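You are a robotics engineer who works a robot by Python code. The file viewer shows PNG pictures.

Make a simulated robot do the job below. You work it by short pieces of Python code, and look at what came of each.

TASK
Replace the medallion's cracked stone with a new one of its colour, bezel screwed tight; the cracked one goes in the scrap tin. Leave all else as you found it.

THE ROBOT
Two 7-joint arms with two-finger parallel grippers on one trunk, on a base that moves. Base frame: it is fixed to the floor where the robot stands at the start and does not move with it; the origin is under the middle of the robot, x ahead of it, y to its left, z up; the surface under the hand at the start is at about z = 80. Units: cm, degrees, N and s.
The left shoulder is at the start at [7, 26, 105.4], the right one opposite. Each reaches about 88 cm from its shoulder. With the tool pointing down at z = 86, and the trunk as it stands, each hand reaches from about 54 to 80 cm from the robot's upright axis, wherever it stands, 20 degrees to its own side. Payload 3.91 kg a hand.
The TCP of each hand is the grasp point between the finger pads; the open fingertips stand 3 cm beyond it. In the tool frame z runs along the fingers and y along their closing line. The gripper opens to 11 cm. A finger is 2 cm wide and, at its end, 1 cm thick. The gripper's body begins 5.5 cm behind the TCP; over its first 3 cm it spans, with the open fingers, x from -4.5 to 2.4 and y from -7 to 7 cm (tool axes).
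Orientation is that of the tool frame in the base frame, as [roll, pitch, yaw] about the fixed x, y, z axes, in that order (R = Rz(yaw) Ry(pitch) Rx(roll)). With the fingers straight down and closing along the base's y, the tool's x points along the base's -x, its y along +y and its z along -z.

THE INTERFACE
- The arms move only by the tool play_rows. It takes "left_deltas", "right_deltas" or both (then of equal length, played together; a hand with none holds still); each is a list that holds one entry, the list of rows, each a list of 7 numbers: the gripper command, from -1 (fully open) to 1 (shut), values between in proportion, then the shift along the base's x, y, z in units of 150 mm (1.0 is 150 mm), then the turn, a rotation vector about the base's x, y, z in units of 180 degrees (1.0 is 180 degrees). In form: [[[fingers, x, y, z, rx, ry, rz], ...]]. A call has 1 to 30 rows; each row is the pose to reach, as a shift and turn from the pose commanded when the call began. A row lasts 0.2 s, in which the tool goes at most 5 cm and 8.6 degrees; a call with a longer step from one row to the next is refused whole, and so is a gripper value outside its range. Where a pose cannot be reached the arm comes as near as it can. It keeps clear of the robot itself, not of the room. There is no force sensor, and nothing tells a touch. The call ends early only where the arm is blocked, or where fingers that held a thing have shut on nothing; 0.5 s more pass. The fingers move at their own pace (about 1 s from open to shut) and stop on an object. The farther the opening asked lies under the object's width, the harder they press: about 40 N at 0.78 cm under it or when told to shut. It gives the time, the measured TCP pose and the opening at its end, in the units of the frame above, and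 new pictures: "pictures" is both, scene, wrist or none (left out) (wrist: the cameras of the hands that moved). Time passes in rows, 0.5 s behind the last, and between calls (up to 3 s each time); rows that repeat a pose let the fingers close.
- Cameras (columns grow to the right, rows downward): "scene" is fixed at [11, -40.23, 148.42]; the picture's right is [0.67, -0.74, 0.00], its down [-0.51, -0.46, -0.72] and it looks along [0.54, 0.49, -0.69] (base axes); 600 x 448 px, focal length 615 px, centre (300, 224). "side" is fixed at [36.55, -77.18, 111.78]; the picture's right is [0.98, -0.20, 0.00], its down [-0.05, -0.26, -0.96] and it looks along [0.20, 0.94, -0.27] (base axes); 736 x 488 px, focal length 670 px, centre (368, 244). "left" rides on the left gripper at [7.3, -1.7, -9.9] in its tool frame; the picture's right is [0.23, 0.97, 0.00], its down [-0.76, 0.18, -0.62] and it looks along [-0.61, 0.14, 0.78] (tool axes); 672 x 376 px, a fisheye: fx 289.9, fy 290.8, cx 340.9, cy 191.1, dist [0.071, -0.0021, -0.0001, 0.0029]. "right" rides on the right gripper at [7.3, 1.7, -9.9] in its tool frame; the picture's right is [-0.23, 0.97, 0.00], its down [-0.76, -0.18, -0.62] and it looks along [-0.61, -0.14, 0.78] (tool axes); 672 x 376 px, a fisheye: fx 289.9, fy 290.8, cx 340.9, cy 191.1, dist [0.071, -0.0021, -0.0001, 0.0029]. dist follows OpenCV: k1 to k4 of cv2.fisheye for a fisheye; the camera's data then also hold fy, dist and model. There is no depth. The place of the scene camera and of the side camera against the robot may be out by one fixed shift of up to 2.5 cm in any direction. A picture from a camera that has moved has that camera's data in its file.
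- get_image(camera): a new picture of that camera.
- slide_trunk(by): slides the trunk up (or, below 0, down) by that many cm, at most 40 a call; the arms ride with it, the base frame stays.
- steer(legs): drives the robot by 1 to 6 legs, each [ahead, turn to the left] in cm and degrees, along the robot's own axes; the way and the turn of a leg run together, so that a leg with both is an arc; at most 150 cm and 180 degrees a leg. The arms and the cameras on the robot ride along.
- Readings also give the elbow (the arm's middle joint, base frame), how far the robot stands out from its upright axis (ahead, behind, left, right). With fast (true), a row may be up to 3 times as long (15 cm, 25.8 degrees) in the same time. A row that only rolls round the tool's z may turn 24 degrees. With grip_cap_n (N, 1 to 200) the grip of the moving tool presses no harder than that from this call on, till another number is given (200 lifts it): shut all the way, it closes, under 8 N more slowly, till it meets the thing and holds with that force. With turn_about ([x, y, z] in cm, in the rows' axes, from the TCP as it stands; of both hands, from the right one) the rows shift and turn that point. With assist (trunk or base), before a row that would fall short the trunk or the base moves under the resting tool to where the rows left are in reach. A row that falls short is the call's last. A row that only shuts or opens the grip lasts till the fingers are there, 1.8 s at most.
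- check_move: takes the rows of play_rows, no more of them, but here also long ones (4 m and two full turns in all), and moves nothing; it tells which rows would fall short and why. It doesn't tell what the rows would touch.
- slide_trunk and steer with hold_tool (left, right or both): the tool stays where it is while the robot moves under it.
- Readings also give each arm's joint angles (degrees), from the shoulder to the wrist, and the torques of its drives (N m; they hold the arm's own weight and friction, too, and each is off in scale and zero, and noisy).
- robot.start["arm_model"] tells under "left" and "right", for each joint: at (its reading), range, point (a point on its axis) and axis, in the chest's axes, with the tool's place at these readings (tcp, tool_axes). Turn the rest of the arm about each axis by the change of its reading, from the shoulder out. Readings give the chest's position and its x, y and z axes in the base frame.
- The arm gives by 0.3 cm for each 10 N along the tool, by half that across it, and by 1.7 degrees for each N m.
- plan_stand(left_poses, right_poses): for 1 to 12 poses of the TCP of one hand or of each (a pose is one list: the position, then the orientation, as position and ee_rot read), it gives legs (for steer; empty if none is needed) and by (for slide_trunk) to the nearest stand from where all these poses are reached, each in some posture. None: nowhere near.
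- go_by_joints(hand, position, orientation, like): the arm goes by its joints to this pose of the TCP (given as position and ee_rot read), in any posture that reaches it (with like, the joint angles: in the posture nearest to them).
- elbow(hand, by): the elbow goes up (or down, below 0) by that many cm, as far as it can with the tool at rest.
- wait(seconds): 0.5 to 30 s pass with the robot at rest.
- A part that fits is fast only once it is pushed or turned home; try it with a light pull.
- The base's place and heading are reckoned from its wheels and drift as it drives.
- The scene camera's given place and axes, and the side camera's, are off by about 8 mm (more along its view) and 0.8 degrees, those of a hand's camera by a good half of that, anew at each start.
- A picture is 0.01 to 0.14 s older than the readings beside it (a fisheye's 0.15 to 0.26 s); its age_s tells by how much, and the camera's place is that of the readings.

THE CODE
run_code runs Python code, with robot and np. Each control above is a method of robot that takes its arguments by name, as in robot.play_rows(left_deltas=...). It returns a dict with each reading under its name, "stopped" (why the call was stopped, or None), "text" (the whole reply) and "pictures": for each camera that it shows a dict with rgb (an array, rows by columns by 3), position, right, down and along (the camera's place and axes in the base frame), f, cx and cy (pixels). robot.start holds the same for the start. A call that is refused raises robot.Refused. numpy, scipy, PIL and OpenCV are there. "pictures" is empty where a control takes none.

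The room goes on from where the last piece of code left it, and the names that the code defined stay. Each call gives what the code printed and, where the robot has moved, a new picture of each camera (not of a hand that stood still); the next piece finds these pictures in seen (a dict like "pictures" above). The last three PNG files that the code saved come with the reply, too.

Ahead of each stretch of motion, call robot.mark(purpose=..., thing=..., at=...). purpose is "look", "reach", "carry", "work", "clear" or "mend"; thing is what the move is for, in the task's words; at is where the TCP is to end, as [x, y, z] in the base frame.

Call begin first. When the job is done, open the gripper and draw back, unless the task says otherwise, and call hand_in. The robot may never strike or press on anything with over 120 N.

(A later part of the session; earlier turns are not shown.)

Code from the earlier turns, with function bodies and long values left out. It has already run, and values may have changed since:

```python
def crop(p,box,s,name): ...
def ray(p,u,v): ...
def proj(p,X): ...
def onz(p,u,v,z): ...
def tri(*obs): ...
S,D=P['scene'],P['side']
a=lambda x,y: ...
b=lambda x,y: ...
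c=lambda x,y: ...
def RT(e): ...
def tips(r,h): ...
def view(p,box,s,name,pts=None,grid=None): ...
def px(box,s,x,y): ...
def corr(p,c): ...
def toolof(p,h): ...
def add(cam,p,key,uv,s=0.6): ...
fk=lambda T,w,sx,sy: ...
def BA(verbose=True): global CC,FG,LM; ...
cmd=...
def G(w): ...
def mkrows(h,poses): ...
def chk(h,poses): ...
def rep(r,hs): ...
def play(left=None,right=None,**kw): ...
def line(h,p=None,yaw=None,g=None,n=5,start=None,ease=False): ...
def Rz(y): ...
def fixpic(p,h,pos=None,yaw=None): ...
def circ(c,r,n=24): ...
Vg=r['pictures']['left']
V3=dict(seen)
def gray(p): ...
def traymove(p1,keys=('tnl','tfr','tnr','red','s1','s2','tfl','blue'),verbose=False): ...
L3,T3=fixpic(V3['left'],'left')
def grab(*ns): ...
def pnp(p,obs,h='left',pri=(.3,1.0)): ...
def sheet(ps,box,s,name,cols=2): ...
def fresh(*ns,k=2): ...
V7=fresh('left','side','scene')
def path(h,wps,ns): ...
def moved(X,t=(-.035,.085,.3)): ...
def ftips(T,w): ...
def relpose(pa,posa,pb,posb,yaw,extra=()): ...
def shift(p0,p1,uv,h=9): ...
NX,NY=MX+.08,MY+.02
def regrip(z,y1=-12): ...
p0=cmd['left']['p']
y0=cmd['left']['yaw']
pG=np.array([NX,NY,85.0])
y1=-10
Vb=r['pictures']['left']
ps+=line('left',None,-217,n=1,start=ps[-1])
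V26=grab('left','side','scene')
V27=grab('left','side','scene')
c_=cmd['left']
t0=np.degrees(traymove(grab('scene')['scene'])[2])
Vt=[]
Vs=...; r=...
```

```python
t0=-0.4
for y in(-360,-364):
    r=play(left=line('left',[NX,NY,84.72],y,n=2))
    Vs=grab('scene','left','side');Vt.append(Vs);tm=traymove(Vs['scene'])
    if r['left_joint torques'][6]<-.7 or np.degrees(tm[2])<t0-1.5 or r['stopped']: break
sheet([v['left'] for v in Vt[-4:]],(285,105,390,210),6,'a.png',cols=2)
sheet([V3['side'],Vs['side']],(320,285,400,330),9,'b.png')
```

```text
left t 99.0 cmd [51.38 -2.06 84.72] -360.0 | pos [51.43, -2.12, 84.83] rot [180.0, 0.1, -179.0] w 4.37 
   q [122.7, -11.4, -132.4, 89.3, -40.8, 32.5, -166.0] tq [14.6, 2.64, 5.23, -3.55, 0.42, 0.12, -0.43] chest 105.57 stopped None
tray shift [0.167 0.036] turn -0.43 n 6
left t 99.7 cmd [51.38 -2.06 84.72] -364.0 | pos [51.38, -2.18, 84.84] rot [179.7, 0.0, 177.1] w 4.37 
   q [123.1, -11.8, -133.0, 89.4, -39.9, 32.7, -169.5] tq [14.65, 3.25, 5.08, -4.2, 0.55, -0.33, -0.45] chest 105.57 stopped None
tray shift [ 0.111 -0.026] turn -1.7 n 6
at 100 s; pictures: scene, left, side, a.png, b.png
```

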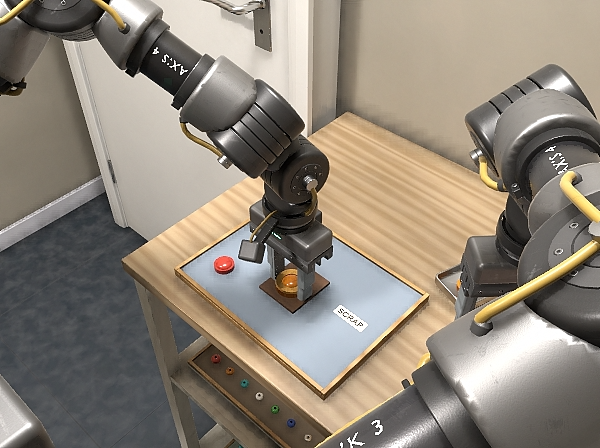

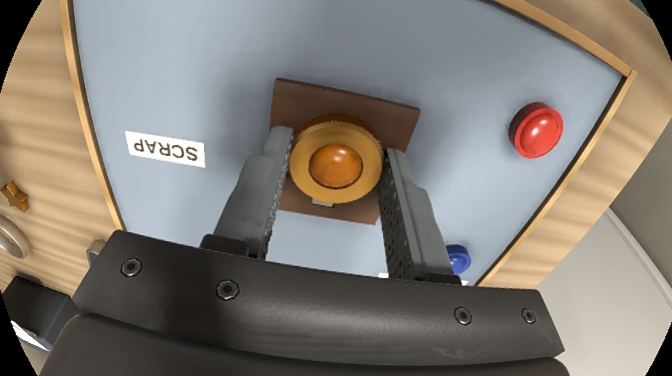

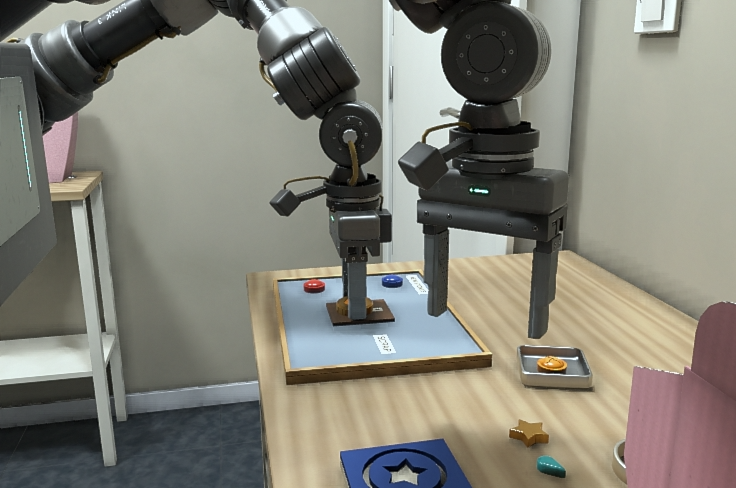

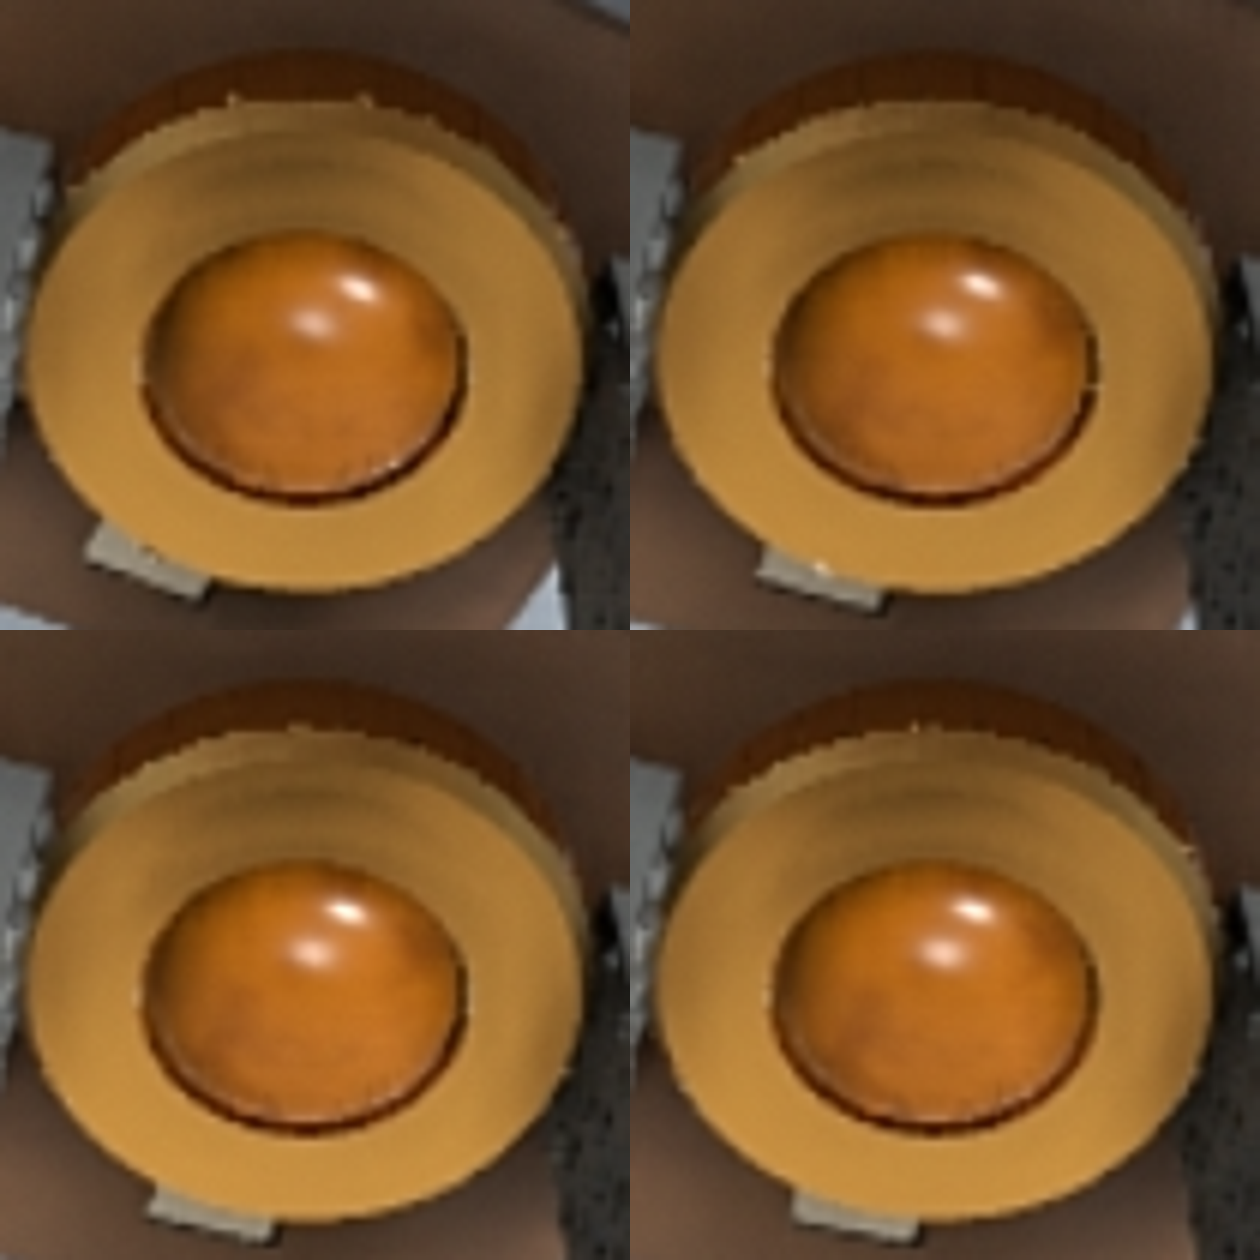

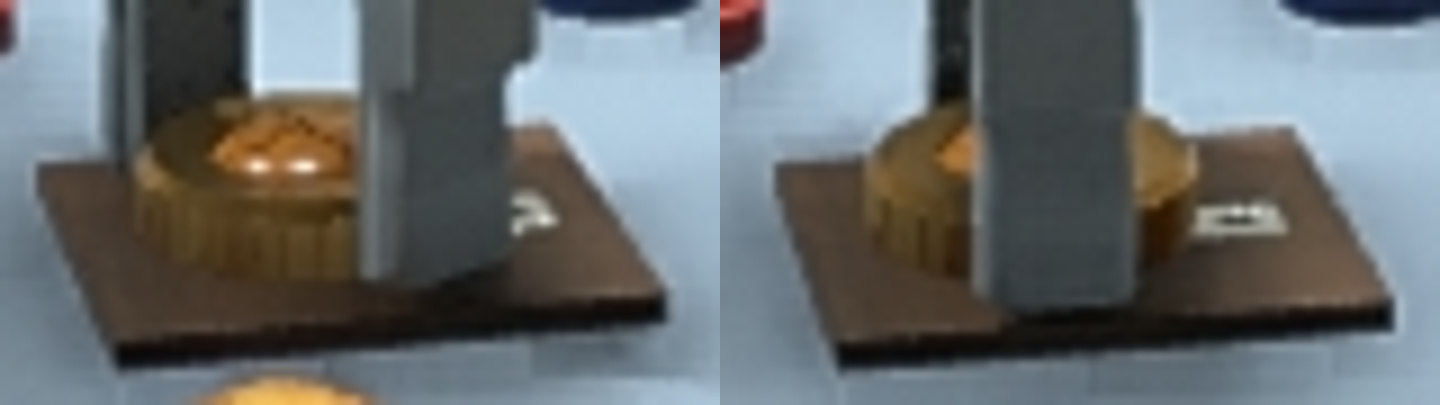

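```python
PE=[56,12,98]
robot.mark(purpose='clear',thing='bezel',at=PE)
c_=cmd['left']
r=play(left=[(c_['p'],c_['yaw'],G(6.2))])
r=play(left=path('left',[([NX,NY,88.2],-362,G(7)),(PE,-335,-1)],[4,8]))
VE=grab('scene','side','left','right');traymove(VE['scene'])
sheet([D,VE['side']],(320,285,400,330),9,'b.png')
sheet([S,VE['scene']],(255,255,335,320),9,'a.png')
sheet([D,VE['side']],(260,250,680,488),2.5,'c.png',cols=1)
```

```text
left t 100.2 cmd [51.38 -2.06 84.72] -364.0 | pos [51.39, -2.12, 84.62] rot [179.7, 0.0, 176.2] w 6.19 
   q [123.1, -11.9, -133.1, 89.4, -39.7, 32.8, -170.2] tq [14.72, 3.72, 4.32, -4.65, 0.06, 0.19, 0.01] chest 105.57 stopped None
left t 102.9 cmd [56. 12. 98.] -335.0 | pos [56.03, 12.02, 98.0] rot [180.0, -0.1, -155.0] w 10.82 
   q [135.4, 4.6, -136.3, 89.0, -49.1, 46.0, -162.6] tq [14.96, 1.99, 4.79, -4.84, -0.06, 0.25, 0.0] chest 105.57 stopped None
tray shift [ 0.128 -0.007] turn -1.97 n 6
at 103 s; pictures: scene, left, side, b.png, a.png, c.png
```

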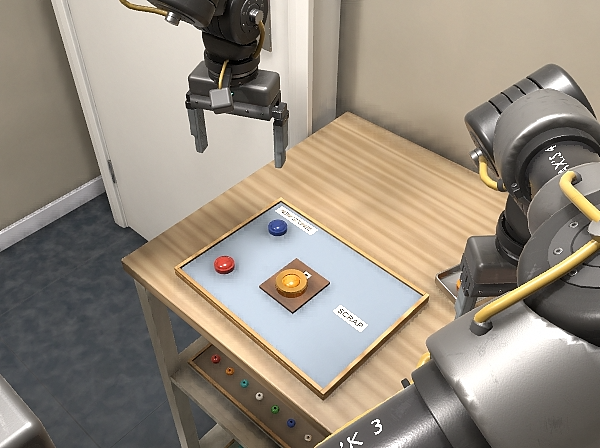

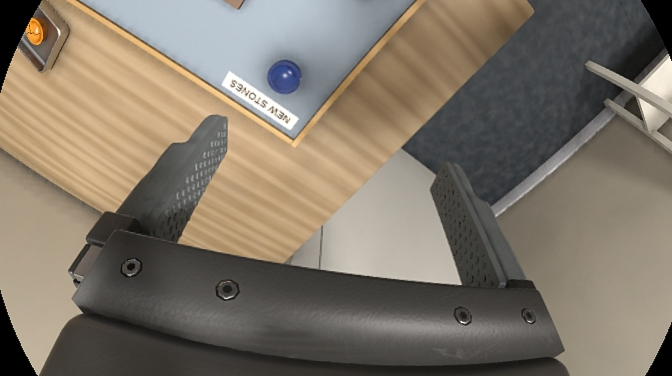

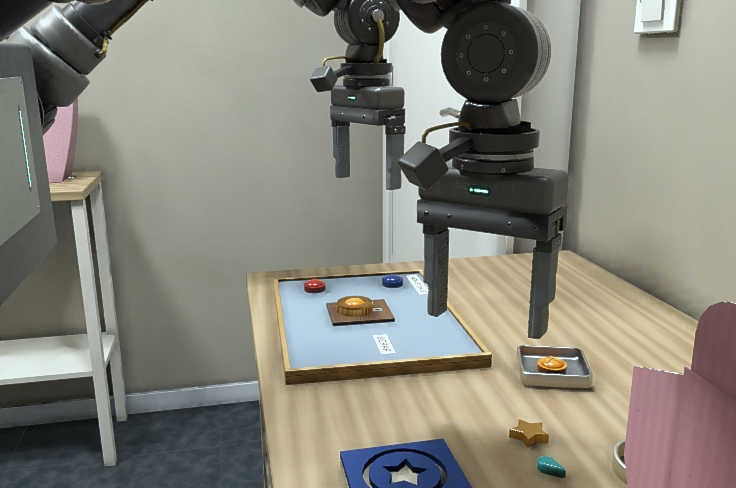

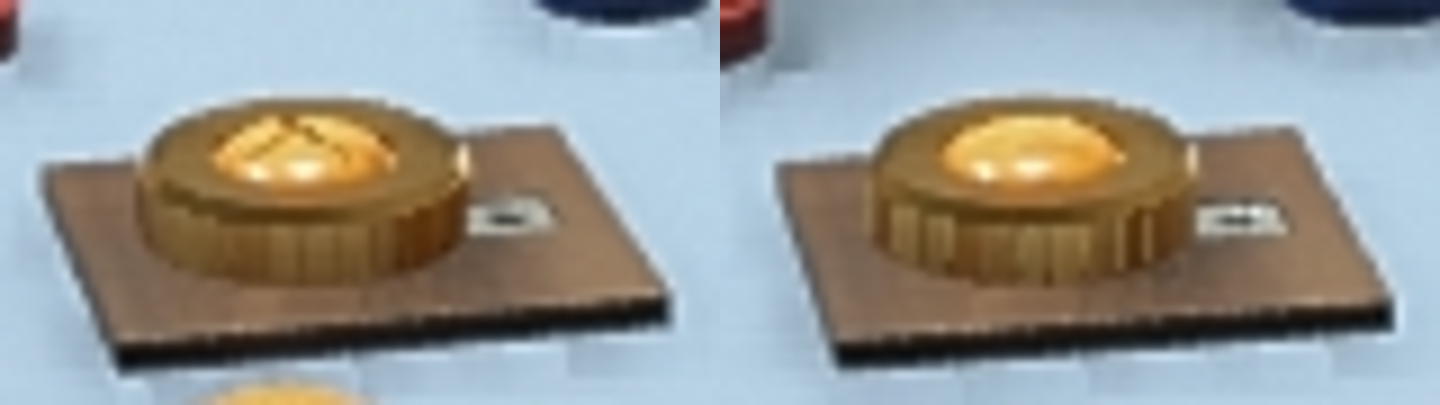

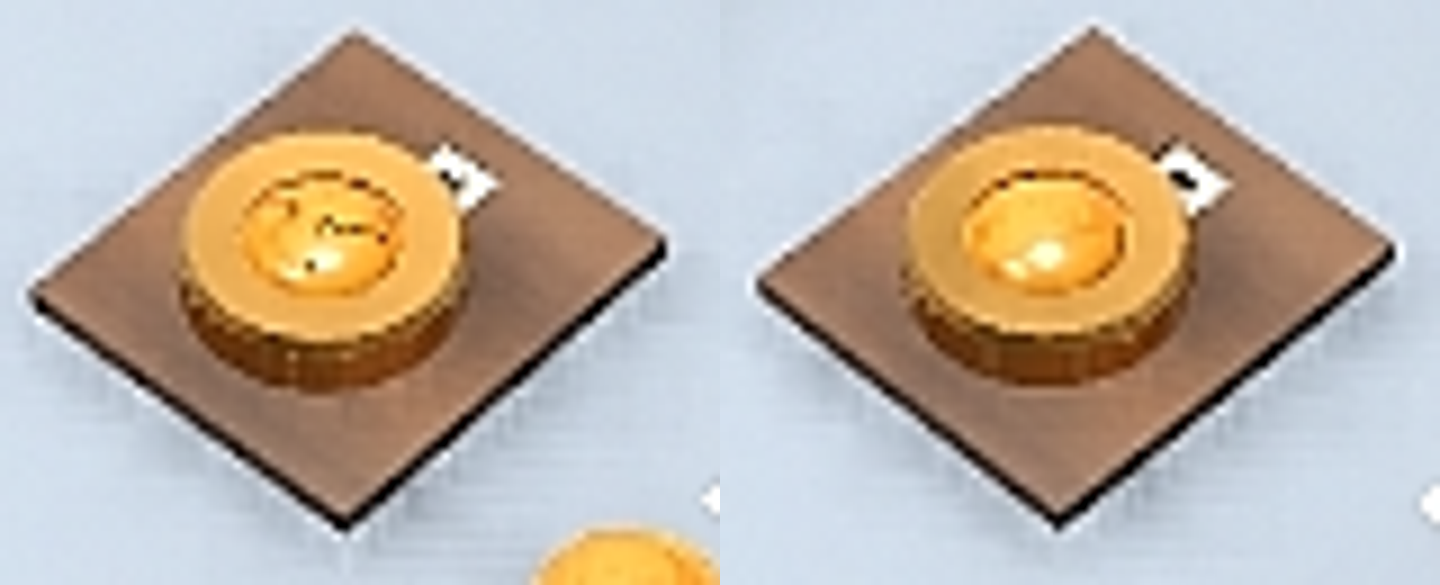

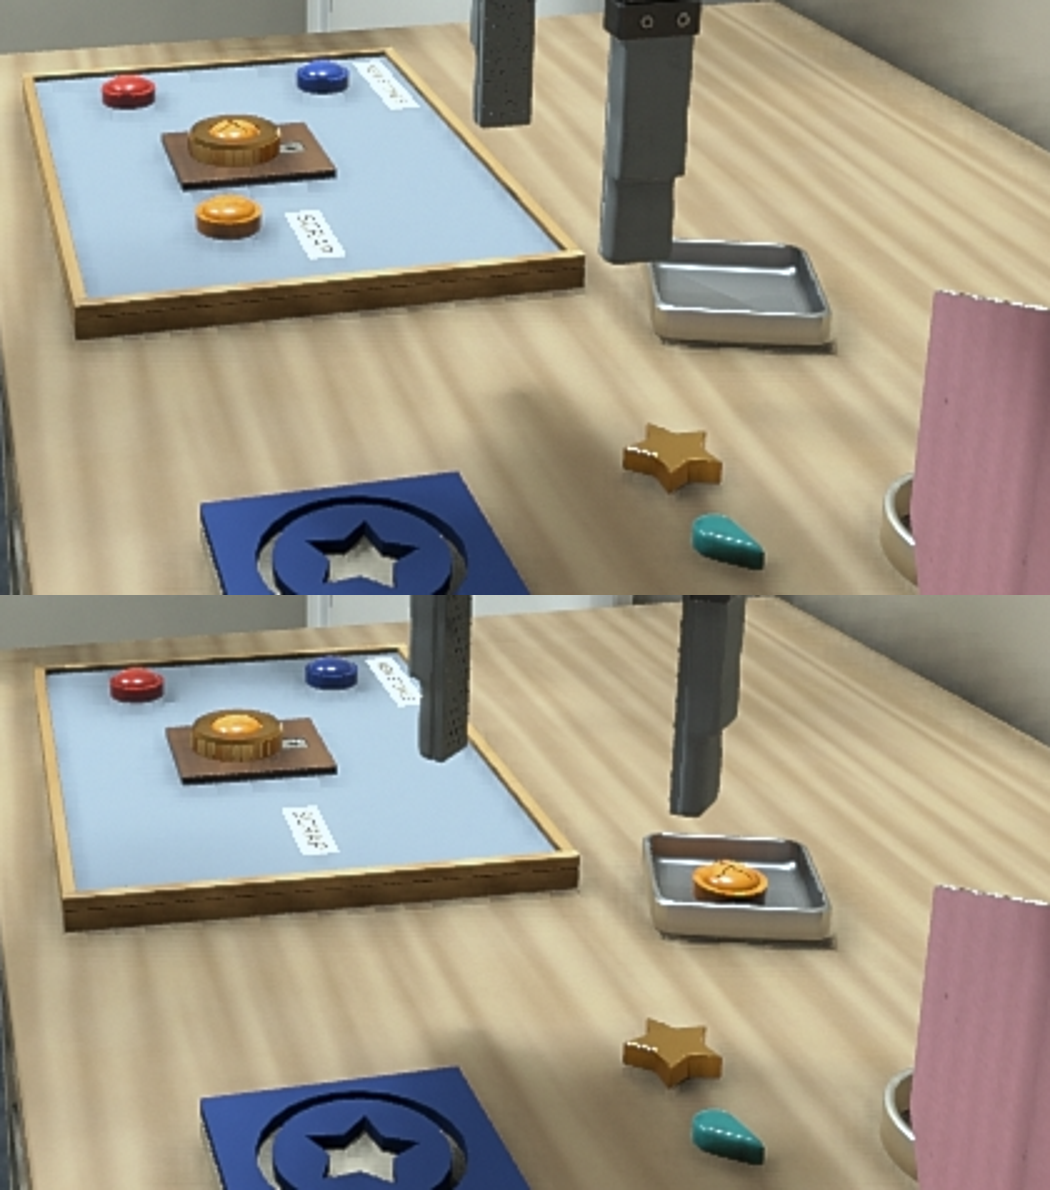

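Request:
hand_in()

```text
Handed in.
```

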